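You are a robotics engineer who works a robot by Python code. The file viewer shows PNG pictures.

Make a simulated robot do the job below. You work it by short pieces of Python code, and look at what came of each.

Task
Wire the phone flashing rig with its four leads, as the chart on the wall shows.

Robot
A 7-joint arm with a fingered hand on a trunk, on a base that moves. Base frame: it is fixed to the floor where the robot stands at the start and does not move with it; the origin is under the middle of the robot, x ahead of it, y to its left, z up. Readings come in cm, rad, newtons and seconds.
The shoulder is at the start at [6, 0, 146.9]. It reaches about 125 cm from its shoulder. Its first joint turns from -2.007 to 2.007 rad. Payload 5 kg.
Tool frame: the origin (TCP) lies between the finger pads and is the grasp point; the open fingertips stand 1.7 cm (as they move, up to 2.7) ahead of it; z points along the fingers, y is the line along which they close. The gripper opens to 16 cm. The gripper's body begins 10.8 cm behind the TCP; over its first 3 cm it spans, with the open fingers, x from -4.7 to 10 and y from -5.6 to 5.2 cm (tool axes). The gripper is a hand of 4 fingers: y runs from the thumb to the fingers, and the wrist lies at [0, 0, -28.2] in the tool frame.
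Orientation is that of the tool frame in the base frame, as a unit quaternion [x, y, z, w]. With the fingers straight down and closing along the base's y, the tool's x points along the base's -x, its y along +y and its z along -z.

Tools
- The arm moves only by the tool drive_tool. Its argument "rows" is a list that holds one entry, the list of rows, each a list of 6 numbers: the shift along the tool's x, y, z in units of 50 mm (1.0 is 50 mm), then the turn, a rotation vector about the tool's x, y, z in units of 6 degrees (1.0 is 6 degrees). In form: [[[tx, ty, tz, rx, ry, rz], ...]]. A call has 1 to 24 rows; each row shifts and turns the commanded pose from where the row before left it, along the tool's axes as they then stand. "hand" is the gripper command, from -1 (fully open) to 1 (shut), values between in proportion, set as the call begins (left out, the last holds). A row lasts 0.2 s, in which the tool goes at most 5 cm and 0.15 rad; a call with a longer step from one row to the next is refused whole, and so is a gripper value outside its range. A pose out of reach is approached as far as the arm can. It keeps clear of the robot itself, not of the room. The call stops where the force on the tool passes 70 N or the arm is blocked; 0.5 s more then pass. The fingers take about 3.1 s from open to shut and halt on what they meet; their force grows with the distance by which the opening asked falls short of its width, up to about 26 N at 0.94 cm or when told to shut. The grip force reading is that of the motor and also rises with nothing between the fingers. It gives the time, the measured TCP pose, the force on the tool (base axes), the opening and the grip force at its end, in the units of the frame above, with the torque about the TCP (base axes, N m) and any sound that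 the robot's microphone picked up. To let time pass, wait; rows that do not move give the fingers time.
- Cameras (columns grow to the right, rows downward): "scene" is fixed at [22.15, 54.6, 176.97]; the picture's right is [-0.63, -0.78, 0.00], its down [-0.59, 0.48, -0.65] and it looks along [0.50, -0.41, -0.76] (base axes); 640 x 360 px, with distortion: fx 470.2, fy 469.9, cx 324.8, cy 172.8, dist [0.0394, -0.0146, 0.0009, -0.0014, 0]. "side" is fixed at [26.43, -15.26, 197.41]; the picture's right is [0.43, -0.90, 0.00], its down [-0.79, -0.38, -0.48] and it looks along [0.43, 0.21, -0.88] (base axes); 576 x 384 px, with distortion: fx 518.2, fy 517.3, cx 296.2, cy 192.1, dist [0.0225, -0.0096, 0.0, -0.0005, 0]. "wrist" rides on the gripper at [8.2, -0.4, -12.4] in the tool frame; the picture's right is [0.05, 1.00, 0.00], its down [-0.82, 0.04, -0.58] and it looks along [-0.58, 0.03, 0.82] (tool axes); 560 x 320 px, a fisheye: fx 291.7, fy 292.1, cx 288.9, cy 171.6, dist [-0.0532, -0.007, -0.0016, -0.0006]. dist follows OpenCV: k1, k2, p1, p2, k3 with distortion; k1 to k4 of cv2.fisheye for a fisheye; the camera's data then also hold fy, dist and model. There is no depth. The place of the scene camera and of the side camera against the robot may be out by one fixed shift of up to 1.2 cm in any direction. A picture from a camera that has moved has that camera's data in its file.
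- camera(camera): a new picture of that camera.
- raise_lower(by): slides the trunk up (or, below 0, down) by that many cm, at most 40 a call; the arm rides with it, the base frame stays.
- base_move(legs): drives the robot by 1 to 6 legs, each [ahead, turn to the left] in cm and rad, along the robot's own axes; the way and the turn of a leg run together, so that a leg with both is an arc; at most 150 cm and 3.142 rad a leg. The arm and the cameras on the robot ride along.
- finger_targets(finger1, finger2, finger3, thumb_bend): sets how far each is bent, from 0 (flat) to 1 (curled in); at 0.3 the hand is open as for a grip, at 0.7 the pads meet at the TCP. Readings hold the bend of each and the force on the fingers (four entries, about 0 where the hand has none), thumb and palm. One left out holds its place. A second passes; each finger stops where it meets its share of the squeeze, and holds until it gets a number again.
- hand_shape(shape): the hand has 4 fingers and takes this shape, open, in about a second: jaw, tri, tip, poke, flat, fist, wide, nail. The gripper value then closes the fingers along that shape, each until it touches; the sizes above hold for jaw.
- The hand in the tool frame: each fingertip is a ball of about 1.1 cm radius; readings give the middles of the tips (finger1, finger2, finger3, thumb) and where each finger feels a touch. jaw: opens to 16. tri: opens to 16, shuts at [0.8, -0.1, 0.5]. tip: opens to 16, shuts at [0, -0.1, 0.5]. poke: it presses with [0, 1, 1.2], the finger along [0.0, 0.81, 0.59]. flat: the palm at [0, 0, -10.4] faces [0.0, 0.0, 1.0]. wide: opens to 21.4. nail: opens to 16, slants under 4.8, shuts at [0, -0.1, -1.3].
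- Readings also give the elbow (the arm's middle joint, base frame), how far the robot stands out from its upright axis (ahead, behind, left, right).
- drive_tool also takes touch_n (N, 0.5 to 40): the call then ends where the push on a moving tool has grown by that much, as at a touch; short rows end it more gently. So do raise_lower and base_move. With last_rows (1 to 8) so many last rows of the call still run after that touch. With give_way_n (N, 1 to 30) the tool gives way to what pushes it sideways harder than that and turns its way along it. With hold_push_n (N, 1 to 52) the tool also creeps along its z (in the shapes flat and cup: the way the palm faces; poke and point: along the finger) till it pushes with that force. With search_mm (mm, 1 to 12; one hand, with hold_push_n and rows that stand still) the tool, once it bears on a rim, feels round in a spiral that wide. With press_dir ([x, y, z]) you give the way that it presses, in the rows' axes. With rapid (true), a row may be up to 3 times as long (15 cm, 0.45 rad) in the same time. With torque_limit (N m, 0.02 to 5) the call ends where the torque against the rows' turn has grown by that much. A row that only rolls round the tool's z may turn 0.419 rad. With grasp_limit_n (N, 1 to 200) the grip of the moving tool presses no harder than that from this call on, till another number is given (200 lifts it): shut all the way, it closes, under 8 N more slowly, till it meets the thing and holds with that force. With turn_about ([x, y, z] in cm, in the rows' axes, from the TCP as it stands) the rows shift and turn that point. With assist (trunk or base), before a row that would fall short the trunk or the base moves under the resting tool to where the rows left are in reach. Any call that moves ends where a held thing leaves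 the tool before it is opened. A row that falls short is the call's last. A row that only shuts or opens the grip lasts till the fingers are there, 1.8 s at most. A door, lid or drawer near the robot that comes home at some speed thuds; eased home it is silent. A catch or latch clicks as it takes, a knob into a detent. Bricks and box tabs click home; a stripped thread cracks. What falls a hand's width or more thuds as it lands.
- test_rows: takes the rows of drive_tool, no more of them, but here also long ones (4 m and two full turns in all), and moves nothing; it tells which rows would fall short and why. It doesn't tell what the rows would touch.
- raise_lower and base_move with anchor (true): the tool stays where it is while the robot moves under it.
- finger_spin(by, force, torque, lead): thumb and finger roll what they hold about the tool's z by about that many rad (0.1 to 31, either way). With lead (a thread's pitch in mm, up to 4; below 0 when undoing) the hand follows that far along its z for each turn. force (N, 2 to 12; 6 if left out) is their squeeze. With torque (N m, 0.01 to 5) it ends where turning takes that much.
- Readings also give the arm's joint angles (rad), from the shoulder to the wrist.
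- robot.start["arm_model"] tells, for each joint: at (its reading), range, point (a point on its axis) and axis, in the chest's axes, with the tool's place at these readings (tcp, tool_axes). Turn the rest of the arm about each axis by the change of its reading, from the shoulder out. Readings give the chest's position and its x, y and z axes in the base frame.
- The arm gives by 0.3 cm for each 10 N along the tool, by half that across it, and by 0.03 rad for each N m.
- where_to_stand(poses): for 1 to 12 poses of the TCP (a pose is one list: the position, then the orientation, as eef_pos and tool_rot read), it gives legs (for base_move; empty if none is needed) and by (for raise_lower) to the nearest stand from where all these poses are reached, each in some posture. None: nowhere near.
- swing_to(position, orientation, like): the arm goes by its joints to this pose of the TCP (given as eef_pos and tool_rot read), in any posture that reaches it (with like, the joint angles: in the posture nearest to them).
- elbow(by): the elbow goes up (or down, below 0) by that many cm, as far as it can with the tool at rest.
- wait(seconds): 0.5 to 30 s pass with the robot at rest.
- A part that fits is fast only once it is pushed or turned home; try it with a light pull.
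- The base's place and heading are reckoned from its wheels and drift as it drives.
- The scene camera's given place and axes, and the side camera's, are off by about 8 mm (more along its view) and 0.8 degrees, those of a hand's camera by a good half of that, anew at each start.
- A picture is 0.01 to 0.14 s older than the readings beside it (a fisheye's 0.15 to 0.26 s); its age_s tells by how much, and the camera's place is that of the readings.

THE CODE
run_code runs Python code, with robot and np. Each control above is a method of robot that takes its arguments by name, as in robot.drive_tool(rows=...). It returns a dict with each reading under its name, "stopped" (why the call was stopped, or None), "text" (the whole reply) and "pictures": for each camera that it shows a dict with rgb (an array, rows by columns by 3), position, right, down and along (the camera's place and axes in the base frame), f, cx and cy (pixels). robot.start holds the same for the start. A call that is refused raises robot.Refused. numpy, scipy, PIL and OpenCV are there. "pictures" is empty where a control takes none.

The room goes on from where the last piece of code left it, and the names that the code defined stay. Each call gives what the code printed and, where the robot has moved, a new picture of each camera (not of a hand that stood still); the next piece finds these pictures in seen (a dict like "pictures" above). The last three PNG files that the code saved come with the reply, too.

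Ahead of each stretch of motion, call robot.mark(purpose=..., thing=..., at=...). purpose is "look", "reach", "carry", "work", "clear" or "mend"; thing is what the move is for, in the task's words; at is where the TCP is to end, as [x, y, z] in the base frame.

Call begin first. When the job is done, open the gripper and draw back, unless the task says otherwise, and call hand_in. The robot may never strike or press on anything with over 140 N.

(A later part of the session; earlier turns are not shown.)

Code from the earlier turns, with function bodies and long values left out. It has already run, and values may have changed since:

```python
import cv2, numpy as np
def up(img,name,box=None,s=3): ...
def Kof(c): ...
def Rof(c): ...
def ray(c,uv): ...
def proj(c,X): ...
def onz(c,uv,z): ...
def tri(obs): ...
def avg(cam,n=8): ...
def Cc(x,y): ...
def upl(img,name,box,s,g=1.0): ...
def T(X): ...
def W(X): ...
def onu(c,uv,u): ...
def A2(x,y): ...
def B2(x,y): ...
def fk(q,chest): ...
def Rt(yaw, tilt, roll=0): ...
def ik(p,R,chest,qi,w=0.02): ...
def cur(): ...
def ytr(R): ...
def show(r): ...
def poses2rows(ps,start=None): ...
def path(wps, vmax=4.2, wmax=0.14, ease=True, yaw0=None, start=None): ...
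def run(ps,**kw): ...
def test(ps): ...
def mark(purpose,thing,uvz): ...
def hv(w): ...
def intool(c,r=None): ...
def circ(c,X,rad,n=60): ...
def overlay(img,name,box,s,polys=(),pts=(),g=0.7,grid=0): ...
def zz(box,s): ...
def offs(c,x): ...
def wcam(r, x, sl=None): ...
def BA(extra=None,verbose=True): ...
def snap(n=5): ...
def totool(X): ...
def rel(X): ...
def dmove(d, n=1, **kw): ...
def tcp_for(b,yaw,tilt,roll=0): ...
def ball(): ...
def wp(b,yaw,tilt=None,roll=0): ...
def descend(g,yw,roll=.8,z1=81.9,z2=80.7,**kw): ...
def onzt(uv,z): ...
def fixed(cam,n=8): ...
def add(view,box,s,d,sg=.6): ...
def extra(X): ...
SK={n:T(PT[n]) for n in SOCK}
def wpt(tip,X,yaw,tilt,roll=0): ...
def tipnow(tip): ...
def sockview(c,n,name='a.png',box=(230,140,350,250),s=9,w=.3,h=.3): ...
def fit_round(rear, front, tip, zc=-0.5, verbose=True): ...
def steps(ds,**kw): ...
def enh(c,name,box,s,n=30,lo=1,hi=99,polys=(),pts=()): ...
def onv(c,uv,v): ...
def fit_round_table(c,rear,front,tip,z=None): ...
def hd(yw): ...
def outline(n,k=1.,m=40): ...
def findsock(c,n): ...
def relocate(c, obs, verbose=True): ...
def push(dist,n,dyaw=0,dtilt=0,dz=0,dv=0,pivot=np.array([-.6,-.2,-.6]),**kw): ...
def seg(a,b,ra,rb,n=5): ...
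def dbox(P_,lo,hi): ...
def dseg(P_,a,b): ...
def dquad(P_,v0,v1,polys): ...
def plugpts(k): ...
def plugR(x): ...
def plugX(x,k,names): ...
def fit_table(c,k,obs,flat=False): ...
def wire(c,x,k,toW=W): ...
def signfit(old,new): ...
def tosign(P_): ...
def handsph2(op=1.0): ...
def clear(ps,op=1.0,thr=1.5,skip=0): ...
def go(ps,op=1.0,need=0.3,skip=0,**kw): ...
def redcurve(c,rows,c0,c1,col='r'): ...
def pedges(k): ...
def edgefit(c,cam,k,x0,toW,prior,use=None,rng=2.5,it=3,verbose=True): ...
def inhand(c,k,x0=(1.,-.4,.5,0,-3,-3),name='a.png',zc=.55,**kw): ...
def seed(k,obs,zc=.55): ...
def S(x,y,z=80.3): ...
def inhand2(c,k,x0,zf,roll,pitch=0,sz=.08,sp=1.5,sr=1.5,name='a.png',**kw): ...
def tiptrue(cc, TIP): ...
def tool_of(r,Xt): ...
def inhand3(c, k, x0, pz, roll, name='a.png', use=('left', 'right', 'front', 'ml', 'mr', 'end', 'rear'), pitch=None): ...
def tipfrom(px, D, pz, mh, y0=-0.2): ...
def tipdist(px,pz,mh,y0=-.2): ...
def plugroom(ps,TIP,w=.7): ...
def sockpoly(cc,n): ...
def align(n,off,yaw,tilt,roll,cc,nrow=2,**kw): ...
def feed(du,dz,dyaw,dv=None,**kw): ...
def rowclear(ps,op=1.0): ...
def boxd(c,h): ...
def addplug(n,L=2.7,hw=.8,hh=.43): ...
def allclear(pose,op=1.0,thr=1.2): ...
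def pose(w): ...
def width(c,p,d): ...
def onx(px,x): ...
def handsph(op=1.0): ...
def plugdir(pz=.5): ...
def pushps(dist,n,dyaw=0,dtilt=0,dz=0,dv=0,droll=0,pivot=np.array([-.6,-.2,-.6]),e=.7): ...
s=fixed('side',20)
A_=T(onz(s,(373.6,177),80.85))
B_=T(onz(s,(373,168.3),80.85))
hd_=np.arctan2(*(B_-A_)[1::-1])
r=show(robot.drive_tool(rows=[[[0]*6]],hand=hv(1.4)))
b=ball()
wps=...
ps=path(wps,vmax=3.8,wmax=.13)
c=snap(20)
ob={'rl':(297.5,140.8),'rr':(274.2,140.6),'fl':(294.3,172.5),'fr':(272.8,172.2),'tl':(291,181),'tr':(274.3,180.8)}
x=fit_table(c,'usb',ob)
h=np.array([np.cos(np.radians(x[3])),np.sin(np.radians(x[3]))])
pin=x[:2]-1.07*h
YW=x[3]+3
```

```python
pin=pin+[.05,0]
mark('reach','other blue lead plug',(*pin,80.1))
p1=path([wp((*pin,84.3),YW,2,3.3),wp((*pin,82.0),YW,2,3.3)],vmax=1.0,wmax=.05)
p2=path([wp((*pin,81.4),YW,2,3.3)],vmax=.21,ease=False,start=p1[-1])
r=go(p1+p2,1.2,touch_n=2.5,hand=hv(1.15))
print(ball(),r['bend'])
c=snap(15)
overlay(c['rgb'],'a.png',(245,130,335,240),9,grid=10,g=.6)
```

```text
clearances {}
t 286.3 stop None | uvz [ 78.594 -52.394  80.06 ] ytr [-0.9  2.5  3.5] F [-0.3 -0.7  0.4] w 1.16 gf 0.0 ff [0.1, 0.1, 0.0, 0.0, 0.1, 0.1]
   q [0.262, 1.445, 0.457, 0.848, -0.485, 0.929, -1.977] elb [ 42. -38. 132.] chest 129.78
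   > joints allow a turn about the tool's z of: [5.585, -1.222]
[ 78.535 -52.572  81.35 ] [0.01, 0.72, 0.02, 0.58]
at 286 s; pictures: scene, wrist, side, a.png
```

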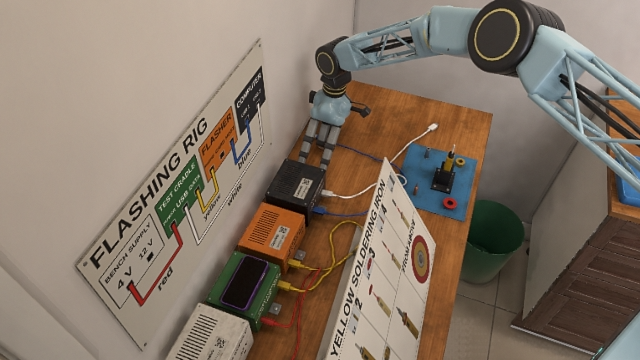

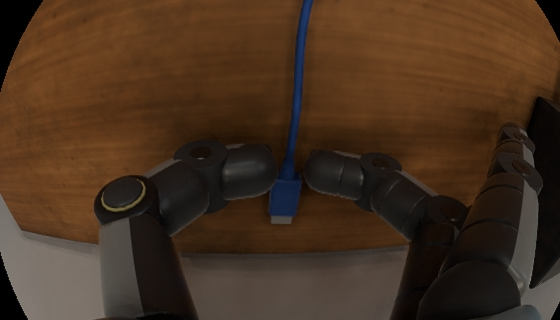

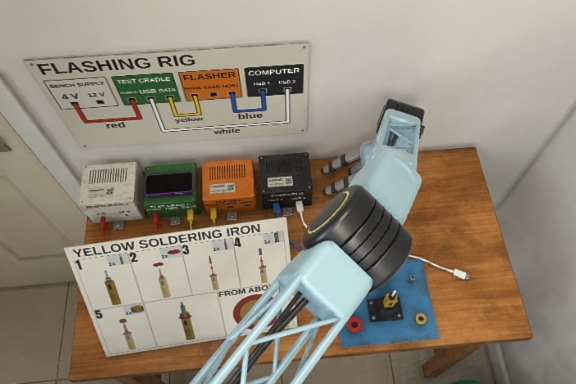

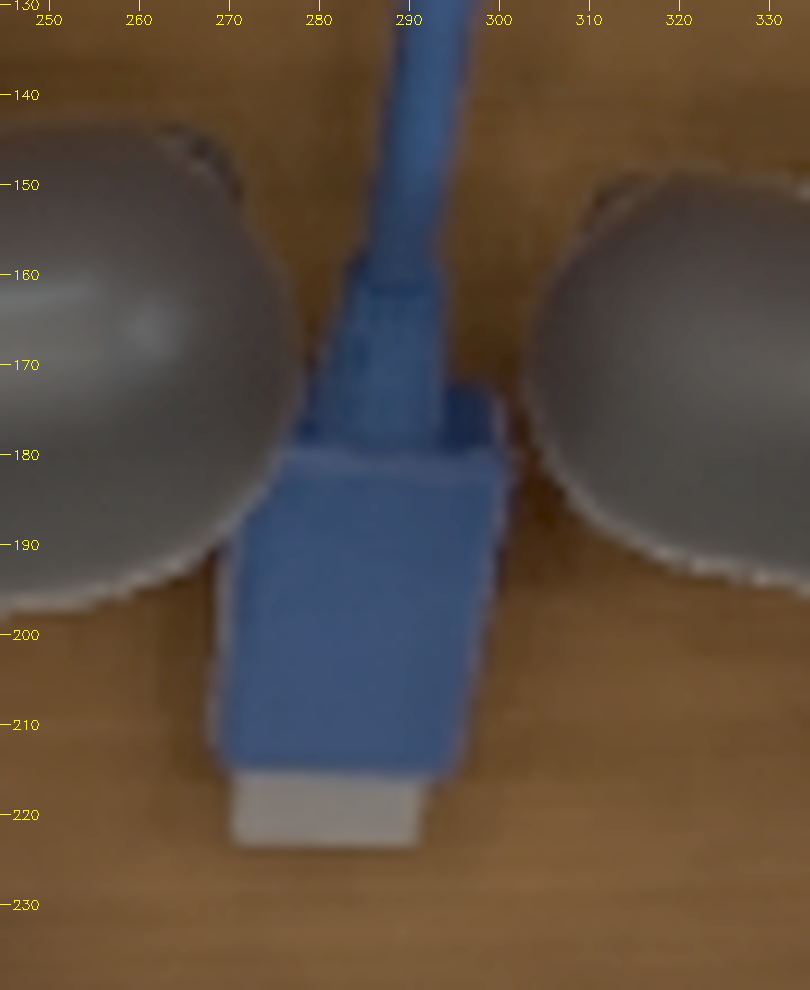

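```python
r=steps([[0,0,.05],[0,0,0],[0,0,0],[0,0,0]],hand=1,grasp_limit_n=3.3)
print(ball(),r['bend'])
c=snap(15)
overlay(c['rgb'],'a.png',(245,130,335,240),9,grid=10,g=.6)
```

```text
t 287.9 stop None | uvz [ 78.798 -52.422  80.09 ] ytr [-0.9  2.5  3.5] F [0.  0.4 0.2] w 0.0 gf 3.2 ff [0.0, 3.3, 0.0, 0.0, 3.3, 0.1]
   q [0.26, 1.445, 0.459, 0.846, -0.485, 0.93, -1.977] elb [ 41. -37. 132.] chest 129.78
   > mean force: [0.05, 0.14, -0.32]
   > touch: [-, [-0.32, 0.09, -0.52], -, [-0.55, -0.37, -0.55]]
   > joints allow a turn about the tool's z of: [5.585, -1.222]
[ 78.739 -52.6    81.38 ] [0.11, 0.75, 0.13, 0.85]
at 288 s; pictures: scene, wrist, side, a.png
```

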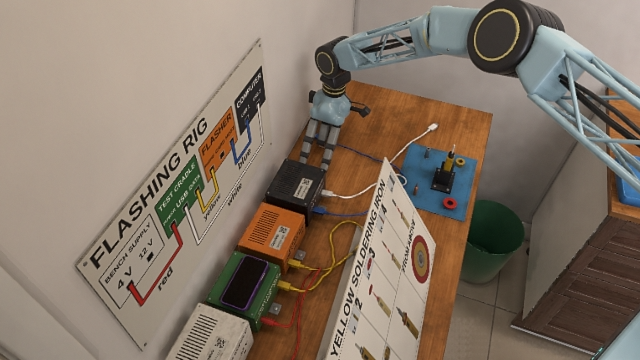

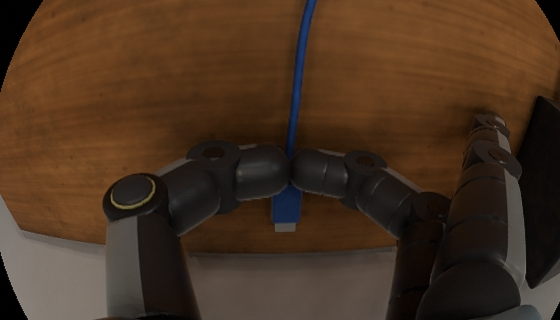

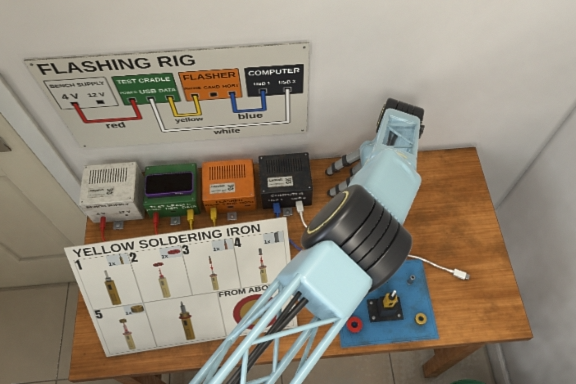

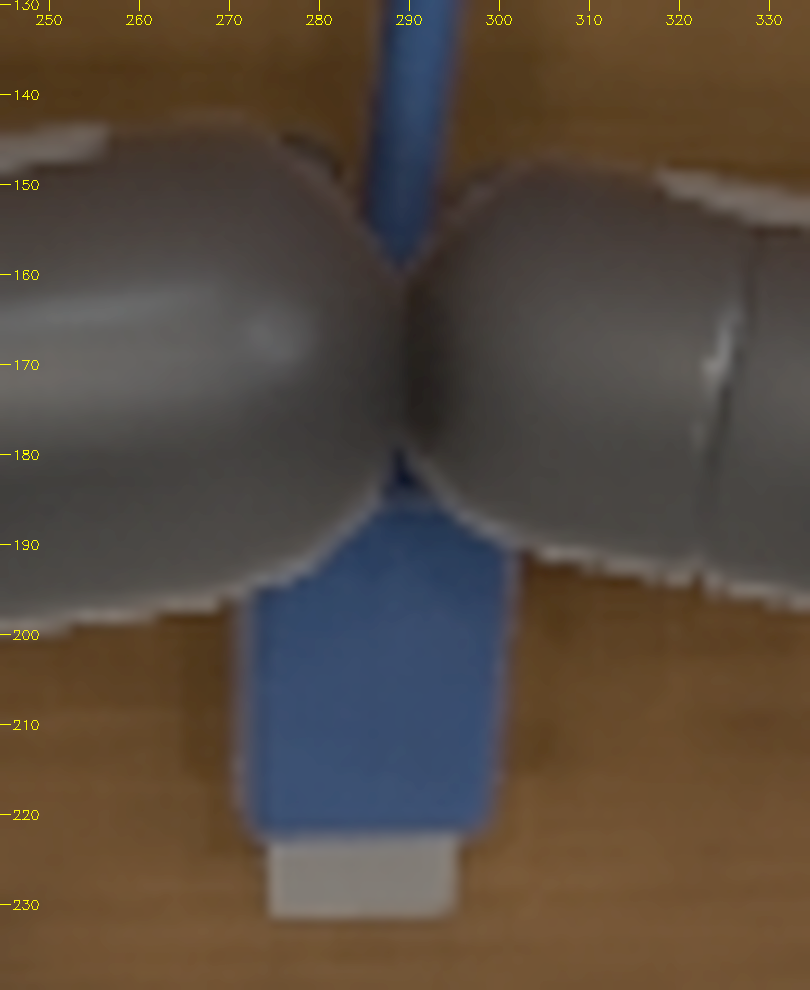

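```python
b=ball()
wps=[wp(b+[-.1,0,3],-1,2.5,3.5),wp((78.3,-51,90.5),0,2,3.5),wp((78,-45,95),3,1,3.5),wp((76.5,-35,96),5,0,3.5)]
mark('carry','blue lead plug to HOST',wps[-1])
ps=path(wps,vmax=2.6,wmax=.1);print(clear(ps,1.0,thr=3))
r=go(ps);print(r['bend'])
sc=fixed('scene');c=snap();s=fixed('side')
overlay(sc['rgb'],'b.png',(280,60,500,260),4,grid=20)
overlay(c['rgb'],'c.png',(0,0,560,320),2,grid=50)
overlay(s['rgb'],'a.png',(260,150,490,350),4,grid=20)
```

```text
clearances {('f1', 'black box'): (2.1, 3), ('f3', 'black box'): (2.2, 3), ('palm', 'wall'): (1.8, 0)}
1.8
clearances {}
t 290.8 stop None | uvz [ 76.408 -34.58   94.77 ] ytr [ 5.  -0.1  3. ] F [ 0.3  1.8 -0.6] w 0.0 gf 3.3 ff [0.0, 2.9, 0.1, 0.1, 3.2, 0.0]
   q [0.185, 1.047, 0.468, 1.4, -0.485, 0.838, -1.78] elb [ 40. -31. 151.] chest 129.78
   > touch: [-, [-0.42, 0.09, -0.41], -, [-0.37, -0.41, -0.52]]
   > joints allow a turn about the tool's z of: [5.76, -1.571]
[0.11, 0.75, 0.14, 0.85]
at 291 s; pictures: scene, wrist, side, b.png, c.png, a.png
```

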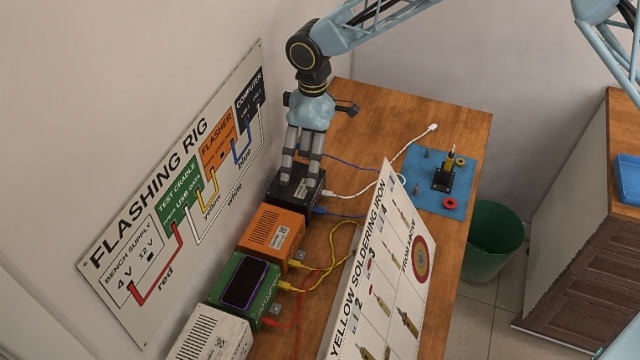

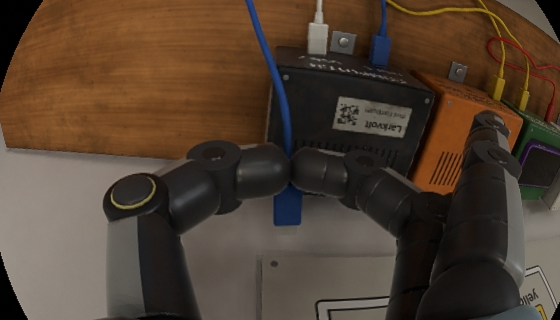

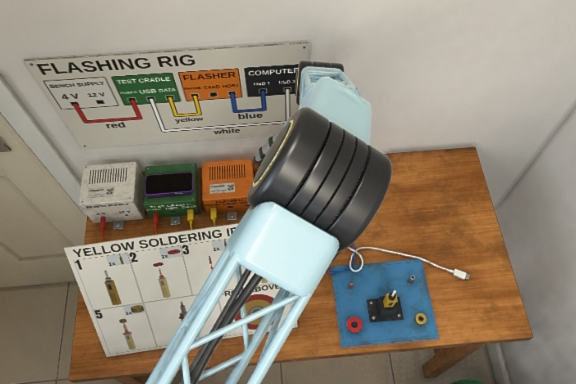

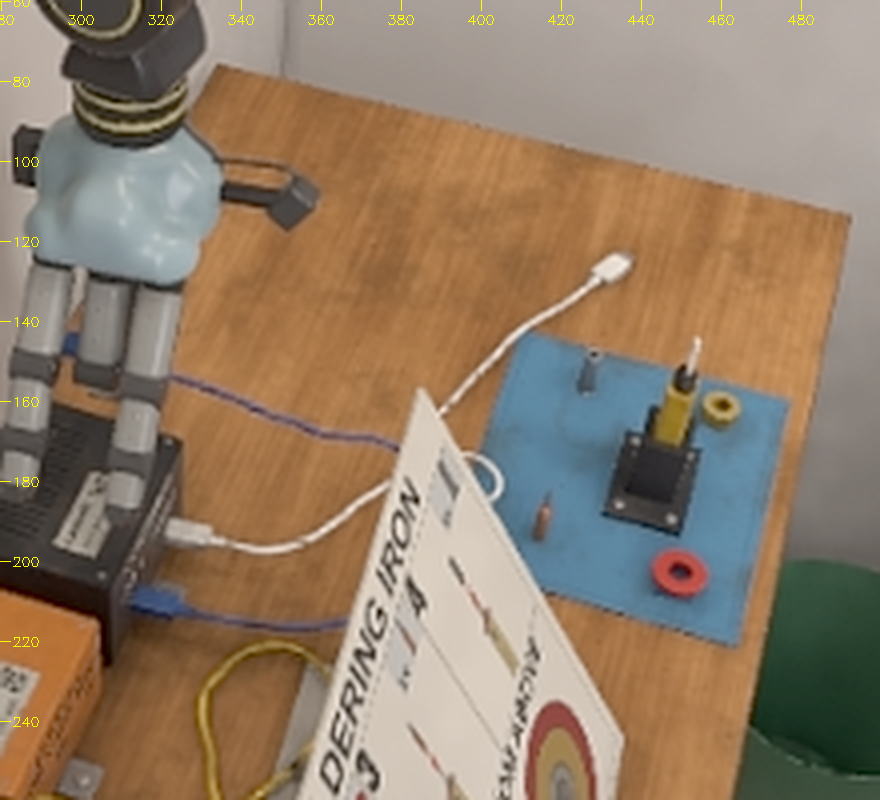

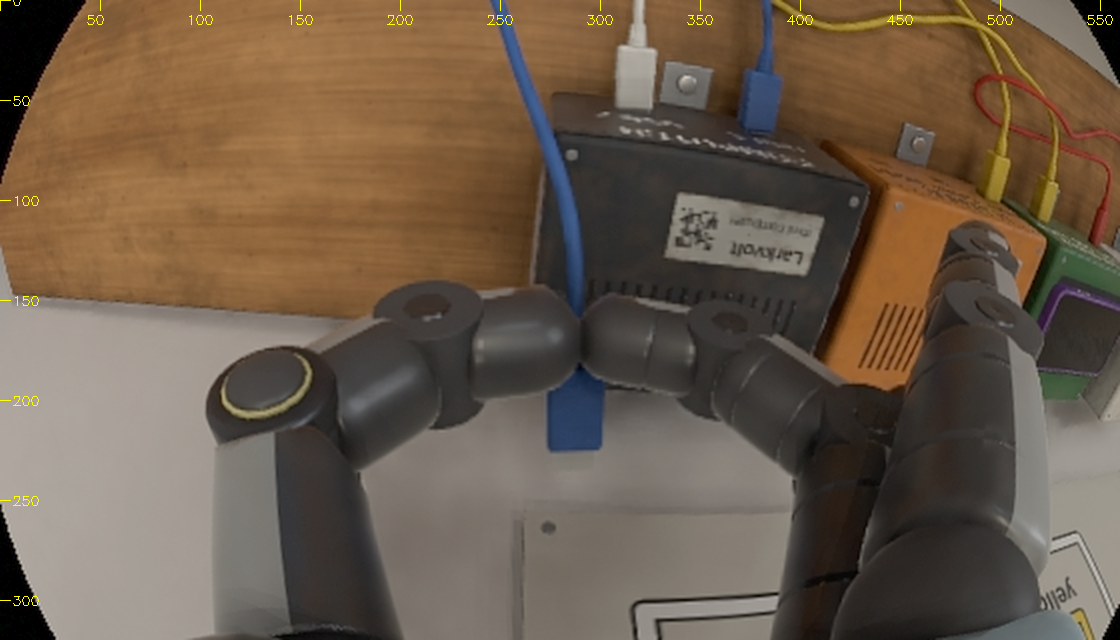

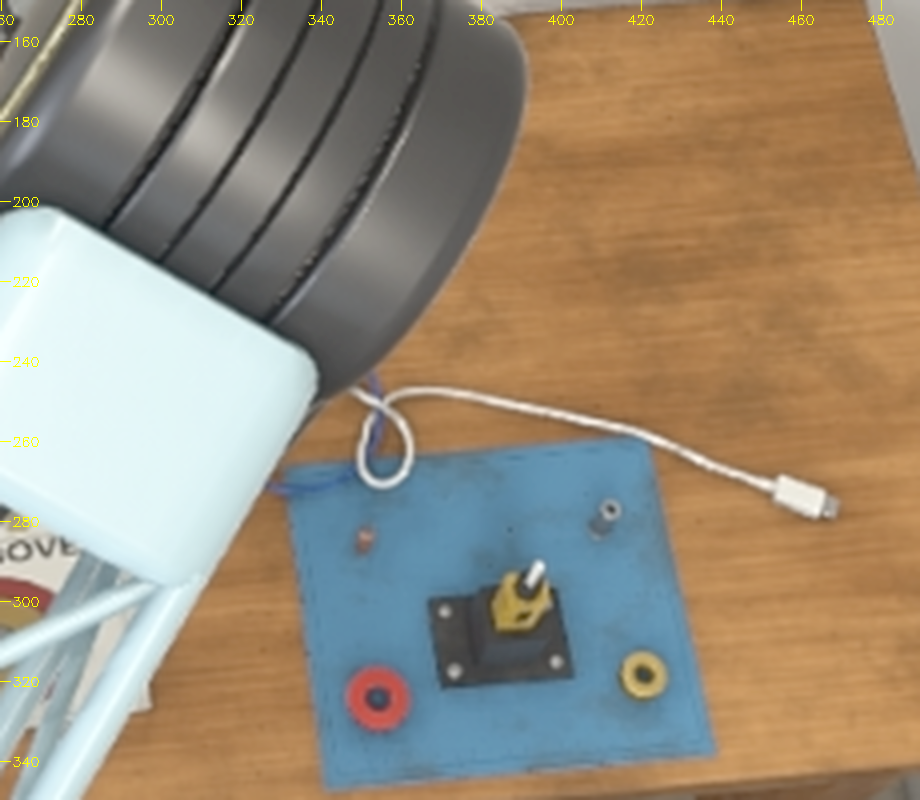

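```python
c=snap(25)
enh('wrist','a.png',(265,175,315,245),12,n=30)
s=fixed('side',30)
overlay(s['rgb'],'b.png',(325,232,385,292),15,grid=10)
```

```text
at 291 s; pictures: a.png, b.png
```

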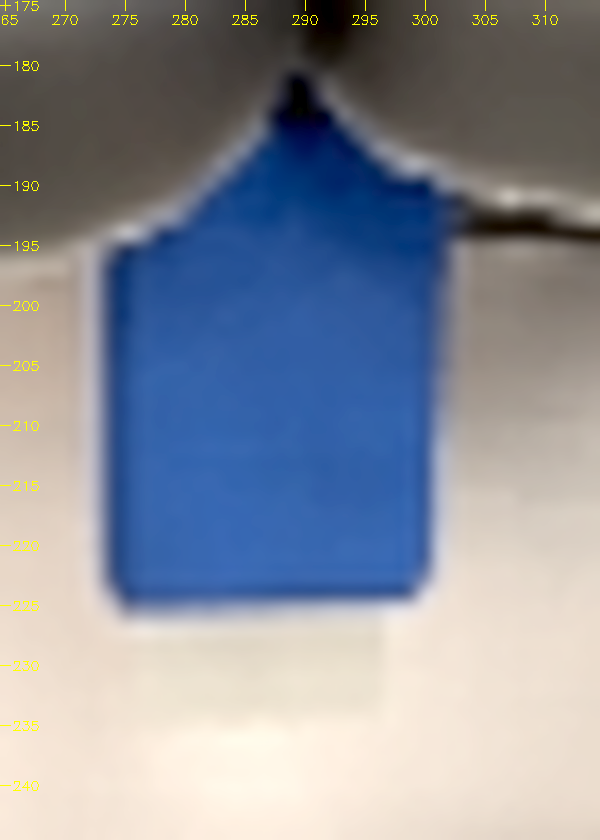

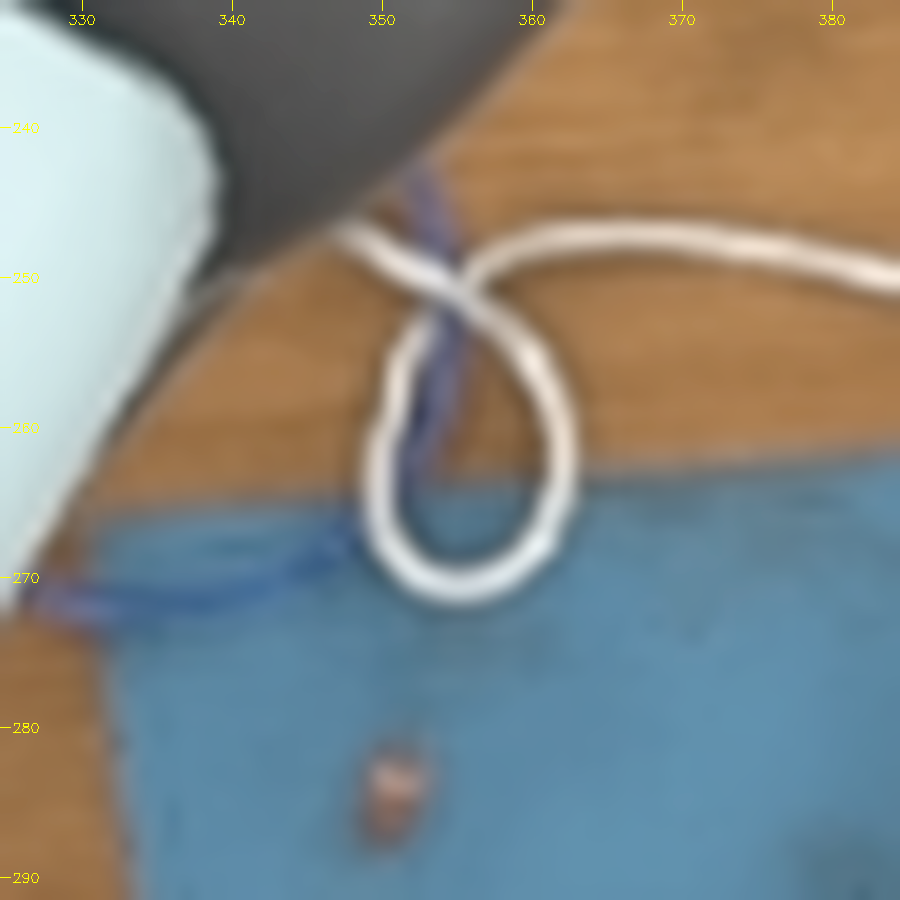

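```python
for xr in(-.9,-1.0,-1.08,-1.2):
    a=onx((289.5,185),xr);b_=onx((287,224.9),xr-2.69);t=onx((286.2,234.5),xr-3.73)
    print(xr,'axis z at rear, front, tip',(a[2]+.425).round(2),(b_[2]+.425).round(2),(t[2]+.225).round(2),'y',a[1].round(2),b_[1].round(2),t[1].round(2),
      'widths',(onx((300.7,222),xr-2.5)[1]-onx((273.2,222),xr-2.5)[1]).round(3),(onx((296.5,232),xr-3.55)[1]-onx((276,232),xr-3.55)[1]).round(3))
D=4.83;TIP,pit=tipfrom((286.2,234.5),D,.6,.225);print(TIP,pit)
pre=wpt(TIP,SK['HOST']+[-.7,0,.25],0.5,-4,3.5);print(np.round(pre,2))
wps=[wp((72.5,-26.5,94.5),5,-1,3.5),wp((69,-21.5,91.5),3,-3,3.5),wp((67.7,-20,88.6),2,-4,3.5),wp((67.5,-19.9,86.3),1,-4,3.5),pre]
ps=path(wps,vmax=2.2,wmax=.1)
print(len(ps));clear(ps,1.0,thr=3);plugroom(ps,TIP);test(ps)
```

```text
-0.9 axis z at rear, front, tip -0.94 -1.11 -1.09 y 0.03 0.03 0.02 widths 1.526 1.199
-1.0 axis z at rear, front, tip -0.81 -1.01 -1.0 y 0.04 0.03 0.03 widths 1.54 1.208
-1.08 axis z at rear, front, tip -0.71 -0.93 -0.92 y 0.04 0.03 0.03 widths 1.55 1.216
-1.2 axis z at rear, front, tip -0.55 -0.82 -0.81 y 0.05 0.04 0.03 widths 1.566 1.228
[-4.807  0.03  -0.942] 4.064484815535232
[ 67.47 -19.82  82.94   0.5   -4.     3.5 ]
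12
clearances {('cam', 'sign'): (2.1, 7), ('f3', 'orange box'): (1.1, 11), ('f3', 'green box'): (1.4, 11), ('f3', 'plug PHONE'): (0.6, 11), ('f3', 'plug DATA'): (0.6, 11), ('cam', 'rib2'): (1.8, 11), ('th', 'plug USB1'): (1.2, 11)}
plug room [5.9, 5.7, 5.3, 4.8, 4.2, 3.4, 2.7, 2.3, 0.7, 0.7, 0.7, 0.7]
12 rows
every row is in reach
fingertips at the last pose, as now bent (base frame): [[60.0, 25.2, 84.4], [67.9, 17.9, 84.2], [65.2, 28.1, 83.8], [69.1, 16.1, 84.3]]
at 291 s; pictures: scene, wrist, side
```

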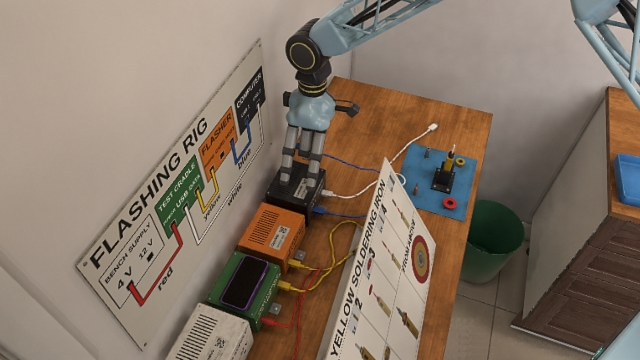

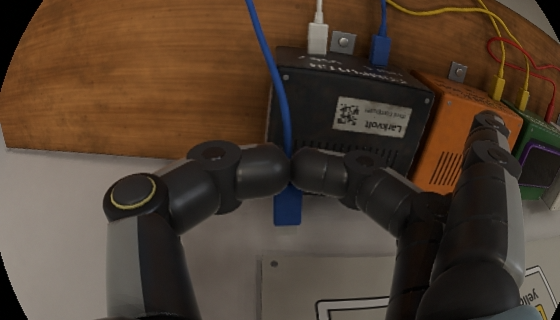

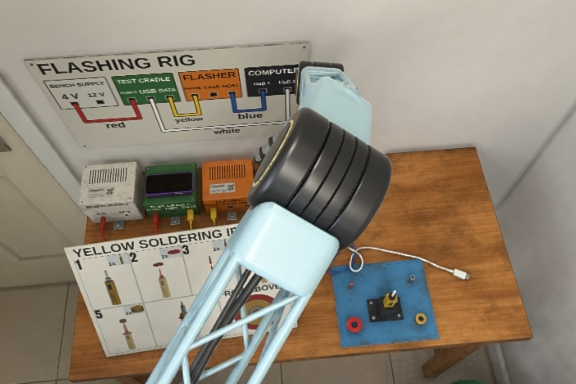

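```python
mark('carry','blue lead plug to HOST',pre)
r=go(ps);print(r['bend'])
c=snap(20)
overlay(c['rgb'],'c.png',(0,0,560,320),2,grid=50)
enh('wrist','a.png',(268,213,308,248),24,n=30,polys=[sockpoly(c,'HOST')])
s=fixed('side',20)
overlay(s['rgb'],'b.png',(260,180,490,350),4,grid=20)
```

```text
clearances {('f3', 'green box'): (1.4, 11), ('f3', 'orange box'): (1.1, 11), ('f3', 'plug PHONE'): (0.6, 11), ('f3', 'plug DATA'): (0.6, 11), ('th', 'plug USB1'): (1.2, 11)}
t 293.7 stop None | uvz [ 67.374 -19.897  82.77 ] ytr [ 0.5 -4.4  4. ] F [0.4 0.7 0.4] w 0.0 gf 3.4 ff [0.0, 3.7, 0.0, 0.0, 3.9, 0.0]
   q [0.007, 1.072, 0.344, 1.709, -0.525, 0.548, -1.468] elb [ 45. -25. 150.] chest 129.79
   > touch: [-, [-0.47, 0.09, -0.41], -, [-0.37, -0.41, -0.6]]
   > joints allow a turn about the tool's z of: [5.76, -1.92]
[0.11, 0.75, 0.16, 0.85]
at 294 s; pictures: scene, wrist, side, c.png, a.png, b.png
```

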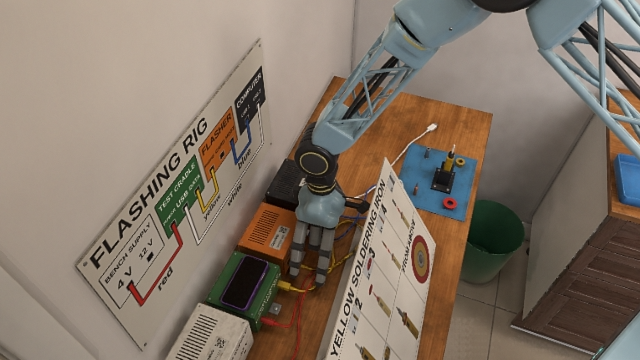

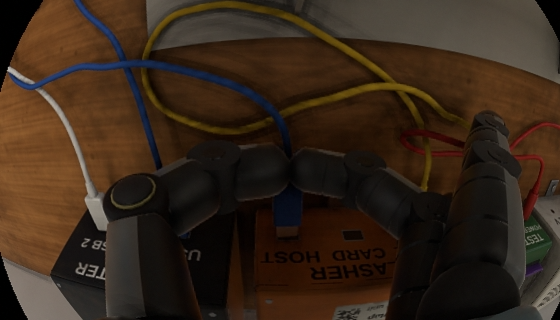

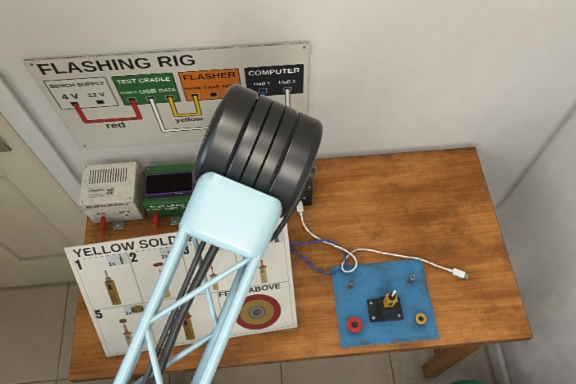

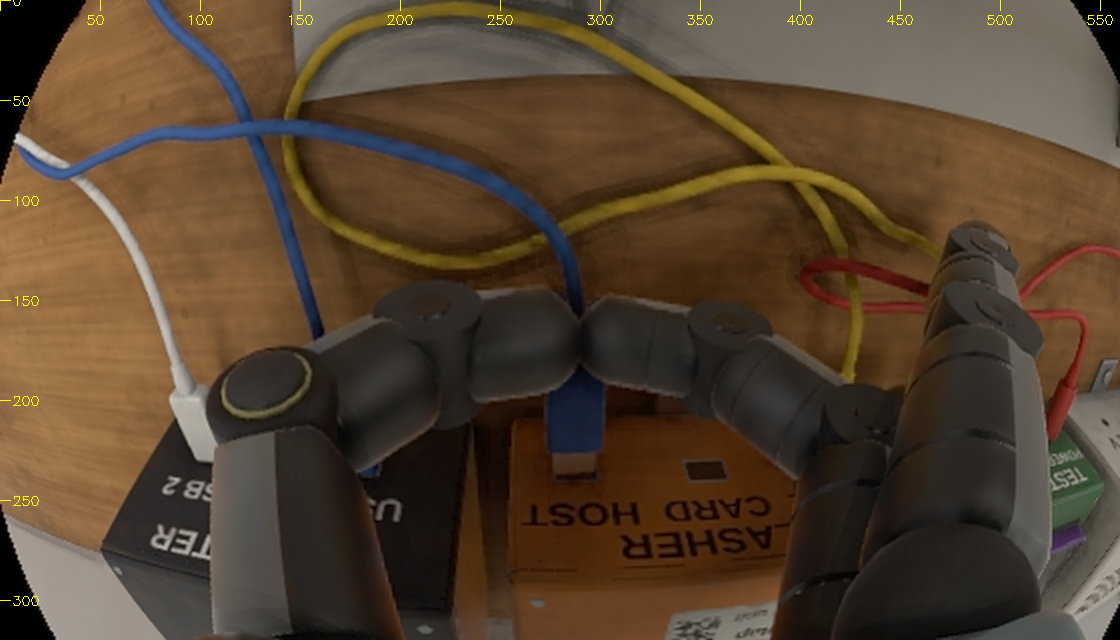

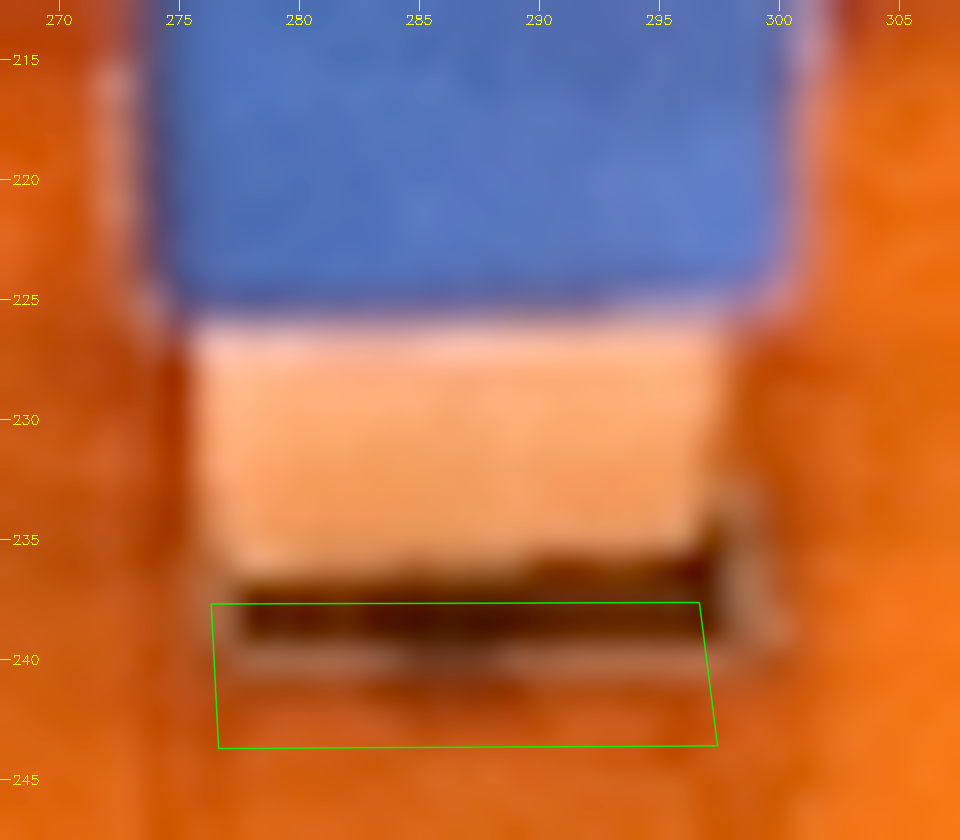

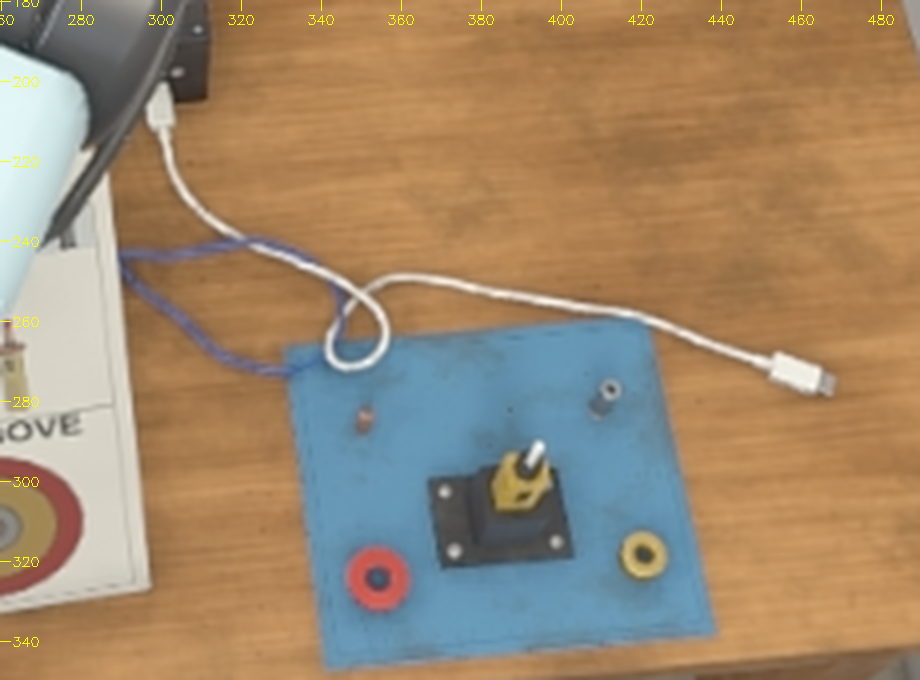

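```python
TIP,pit=tipfrom((286.7,236.0),D,.62,.225);print(TIP,pit)
o=findsock(c,'CARD');print(o,proj(c,W(SK['CARD'])),proj(c,W(SK['HOST'])))
sh,cc=relocate(c,{'HOST':np.array([287.6,236.4]),'CARD':o[0]})
print(tiptrue(cc,TIP)-SK['HOST'], tipnow(TIP)-SK['HOST']);plugdir(.62)
overlay(c['rgb'],'a.png',(265,215,375,255),9,[sockpoly(cc,'HOST'),sockpoly(cc,'CARD')],g=.6,grid=10)
for yaw in(0,1,2):
    print(yaw,allclear(pose(wpt(TIP,SK['HOST']+[0,0,0],yaw,-4.5,4.5)),.5,.8),allclear(pose(wpt(TIP,SK['HOST']+[.35,0,0],yaw+1.5,-4.5,4.5)),.5,.8))
```

```text
[-4.796  0.06  -1.078] 5.447974735182567
(array([352.535, 234.773]), np.float64(0.8413982085328331)) [353.257 238.366] [286.764 240.636]
shift [ 0.008 -0.051  0.276  0.07  -0.162  0.056] res [[-0.4, 0.2], [0.4, -0.2]]
[-0.744 -0.101  0.502] [-0.79  -0.056  0.19 ]
plug yaw,pitch 2.9 1.3
0 {('f3', 'green box'): 0.6, ('f3', 'orange box'): 0.3, ('f3', 'plug PHONE'): 0.17, ('f3', 'plug DATA'): 0.52} {('f3', 'green box'): 0.57, ('f3', 'orange box'): 0.17, ('f3', 'plug PHONE'): 0.14, ('f3', 'plug DATA'): 0.55}
1 {('f3', 'orange box'): 0.45, ('f3', 'plug PHONE'): 0.15, ('f3', 'plug DATA'): 0.54} {('th', 'plug USB1'): 0.76, ('f3', 'green box'): 0.78, ('f3', 'orange box'): 0.32, ('f3', 'plug PHONE'): 0.11, ('f3', 'plug DATA'): 0.58}
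2 {('f3', 'orange box'): 0.59, ('f3', 'plug PHONE'): 0.13, ('f3', 'plug DATA'): 0.56} {('th', 'plug USB1'): 0.72, ('f3', 'orange box'): 0.46, ('f3', 'plug PHONE'): 0.09, ('f3', 'plug DATA'): 0.61}
at 294 s; pictures: a.png
```

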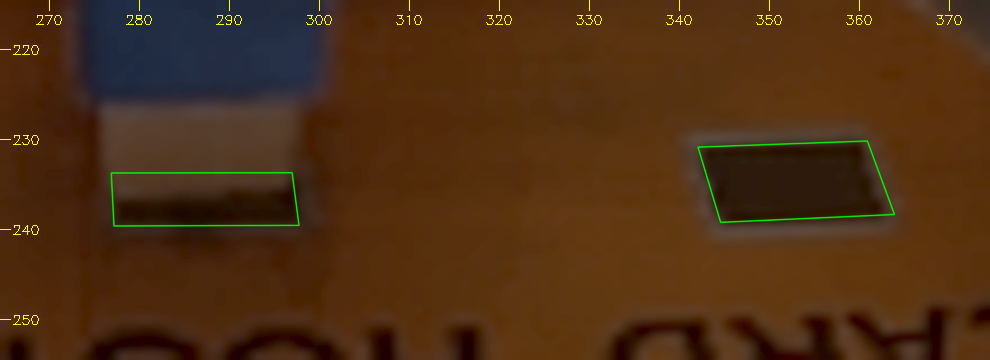

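```python
mark('work','blue lead plug into HOST',SK['HOST']+[-4,0,-.6])
align('HOST',[-.38,-.02,.16],0.3,-4.6,4.4,cc,touch_n=5)
c=snap(20)
o=findsock(c,'CARD');print(o,proj(c,W(SK['CARD'])),proj(c,W(SK['HOST'])))
sh,cc=relocate(c,{'CARD':o[0]})
print(tiptrue(cc,TIP)-SK['HOST'], tipnow(TIP)-SK['HOST'])
enh('wrist','a.png',(268,213,308,248),24,n=30,polys=[sockpoly(cc,'HOST')])
```

```text
clearances {('th', 'plug USB1'): (0.7, 1), ('f3', 'green box'): (1.1, 1), ('f3', 'orange box'): (0.8, 1), ('f3', 'plug PHONE'): (0.1, 1), ('f3', 'plug DATA'): (0.4, 1)}
t 294.5 stop None | uvz [ 67.851 -19.877  82.7  ] ytr [ 0.1 -4.4  4.2] F [ 0.8 -0.1  0.8] w 0.0 gf 2.9 ff [0.0, 3.7, 0.0, 0.0, 4.0, 0.0]
   q [0.01, 1.082, 0.351, 1.689, -0.518, 0.559, -1.471] elb [ 45. -25. 150.] chest 129.78
   > touch: [-, [-0.45, 0.17, -0.41], -, [-0.37, -0.41, -0.53]]
   > joints allow a turn about the tool's z of: [5.76, -1.92]
(array([356.087, 233.462]), np.float64(0.8480161170322478)) [355.25  233.233] [287.51  235.934]
shift [-0.001 -0.038 -0.018 -0.031 -0.005 -0.022] res [[-0.0, -0.0]]
[-0.315 -0.119  0.094] [-0.312 -0.07   0.115]
at 295 s; pictures: scene, wrist, side, a.png
```

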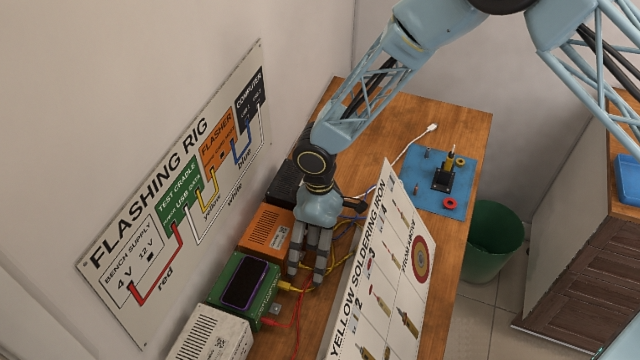

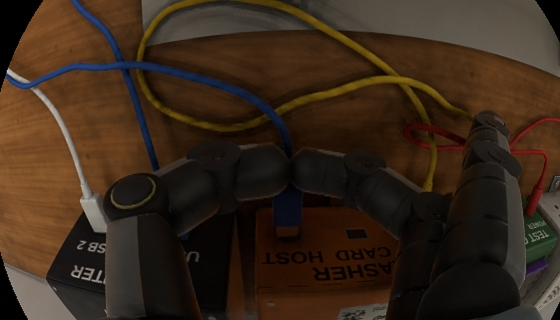

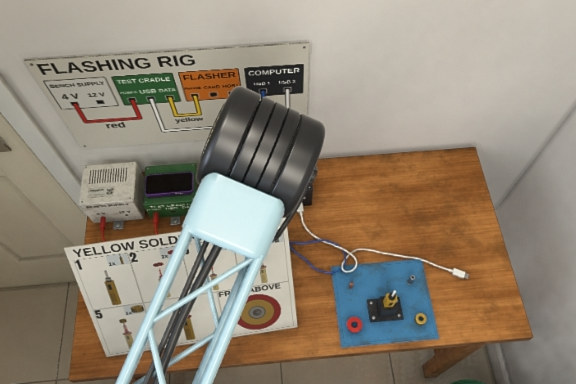

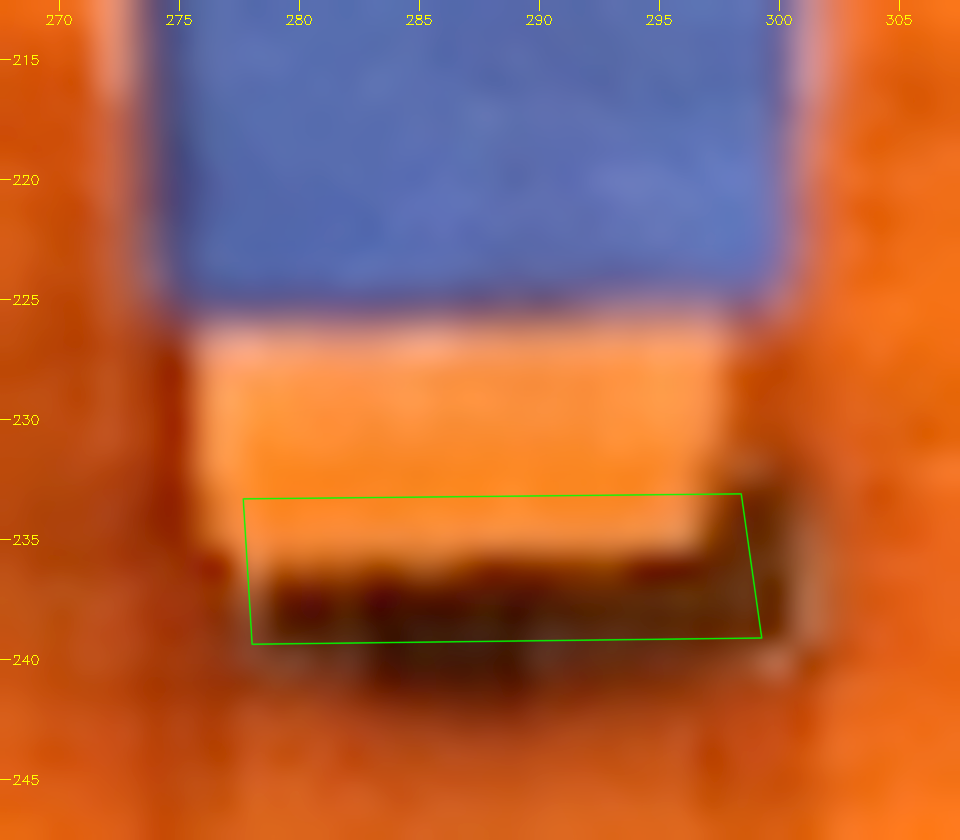

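```python
feed([.07,.18,.30,.42,.54,.66,.74],[0,-.03,-.07,-.09,-.1,-.1,-.1],[.1,.2,.4,.7,1.1,1.6,2.0],dv=[.13,.16,.16,.16,.17,.19,.22],touch_n=5)
c=snap(20)
o=findsock(c,'CARD');sh,cc=relocate(c,{'CARD':o[0]})
print(tiptrue(cc,TIP)-SK['HOST'], tipnow(TIP)-SK['HOST'])
enh('wrist','a.png',(263,200,313,250),18,n=30,polys=[sockpoly(cc,'HOST')])
```

```text
clearances {('th', 'plug USB1'): (0.6, 4), ('f3', 'green box'): (0.6, 6), ('f3', 'orange box'): (0.2, 6), ('f3', 'plug PHONE'): (0.2, 6), ('f3', 'plug DATA'): (0.4, 2)}
0.2
t 296.5 stop None | uvz [ 68.388 -19.951  82.5  ] ytr [ 2.  -4.8  4.4] F [-5.1 -1.2 -1. ] w 0.0 gf 3.5 ff [0.0, 3.6, 0.1, 0.1, 6.1, 0.1]
   q [0.009, 1.096, 0.36, 1.667, -0.527, 0.581, -1.497] elb [ 46. -26. 149.] chest 129.78
   > touch: [-, [-0.45, 0.13, -0.33], -, [-0.4, -0.47, -0.59]]
   > joints allow a turn about the tool's z of: [5.76, -1.92]
shift [-0.024  0.045 -0.     0.016  0.027  0.032] res [[0.0, -0.0]]
[ 0.198  0.076 -0.119] [ 0.226  0.018 -0.117]
at 297 s; pictures: scene, wrist, side, a.png
```

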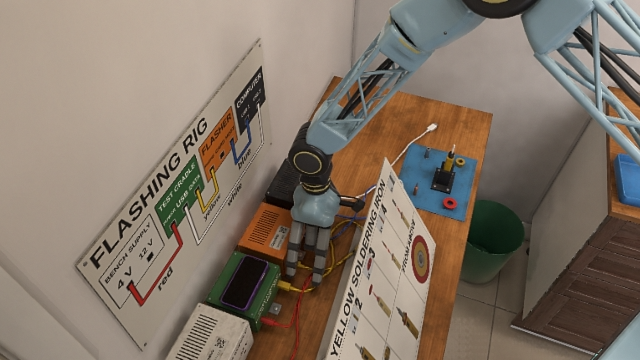

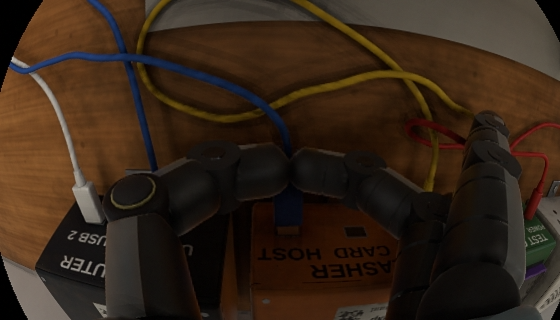

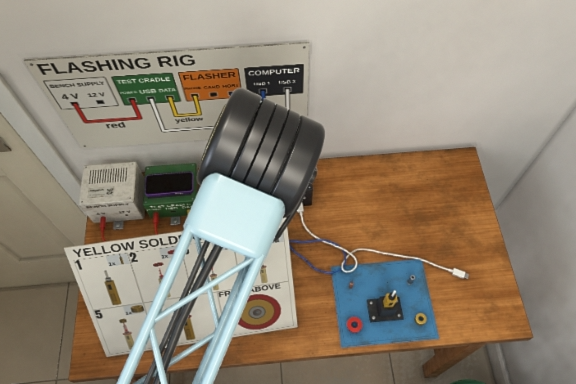

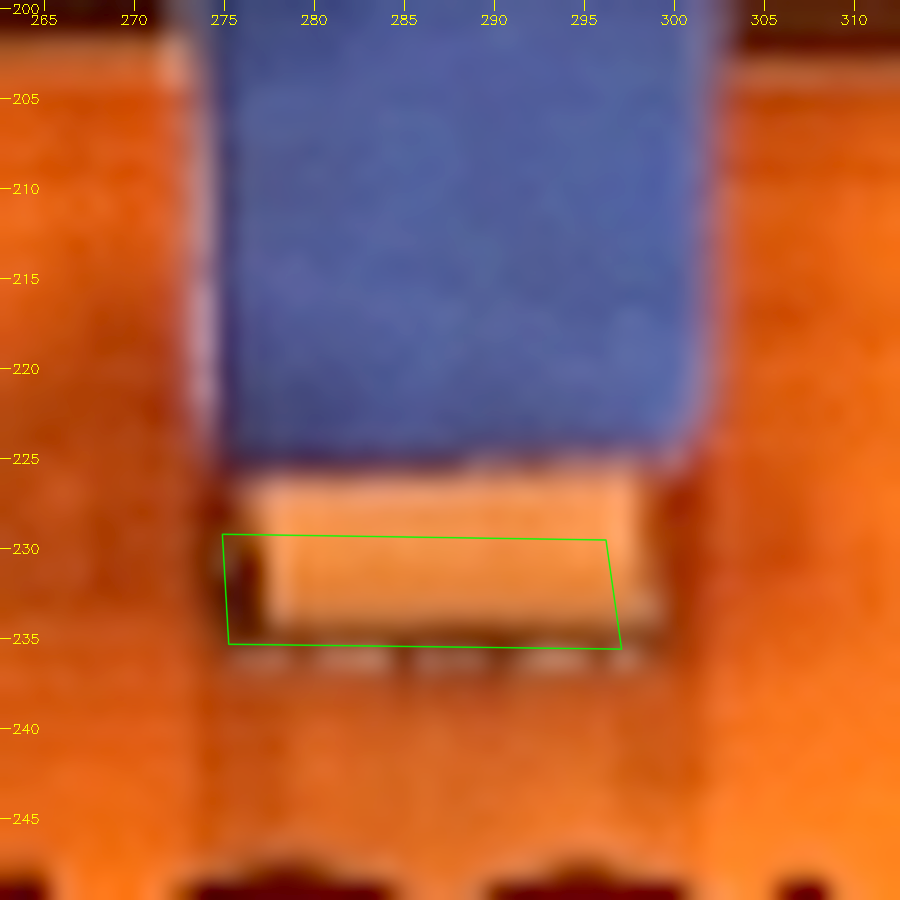

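```python
feed([-.12,-.12,-.02,.08,.16],[.02,.03,.03,.03,.03],[0,0,0,0,.2],dv=[-.05,-.11,-.11,-.11,-.10],touch_n=6)
c=snap(20)
o=findsock(c,'CARD');sh,cc=relocate(c,{'CARD':o[0]})
print(tiptrue(cc,TIP)-SK['HOST'], tipnow(TIP)-SK['HOST'])
enh('wrist','a.png',(263,200,313,250),18,n=30,polys=[sockpoly(cc,'HOST')])
```

```text
clearances {('th', 'plug USB1'): (0.4, 1), ('f3', 'green box'): (0.7, 4), ('f3', 'orange box'): (0.2, 4), ('f3', 'plug PHONE'): (-0.0, 4), ('f3', 'plug DATA'): (0.5, 0)}
-0.0
t 298.3 stop None | uvz [ 68.673 -19.98   82.63 ] ytr [ 2.3 -4.4  4.2] F [-6.2 -1.1 -0.9] w 0.0 gf 3.0 ff [0.0, 4.9, 0.1, 0.0, 7.1, 0.1]
   q [0.009, 1.093, 0.36, 1.667, -0.531, 0.579, -1.499] elb [ 45. -25. 149.] chest 129.78
   > touch: [-, [-0.62, 0.21, -0.38], -, [-0.48, -0.47, -0.64]]
   > joints allow a turn about the tool's z of: [5.76, -1.92]
shift [-0.052  0.063 -0.016  0.009  0.053  0.05 ] res [[0.0, -0.0]]
[0.442 0.094 0.025] [0.505 0.012 0.049]
at 298 s; pictures: scene, wrist, side, a.png
```

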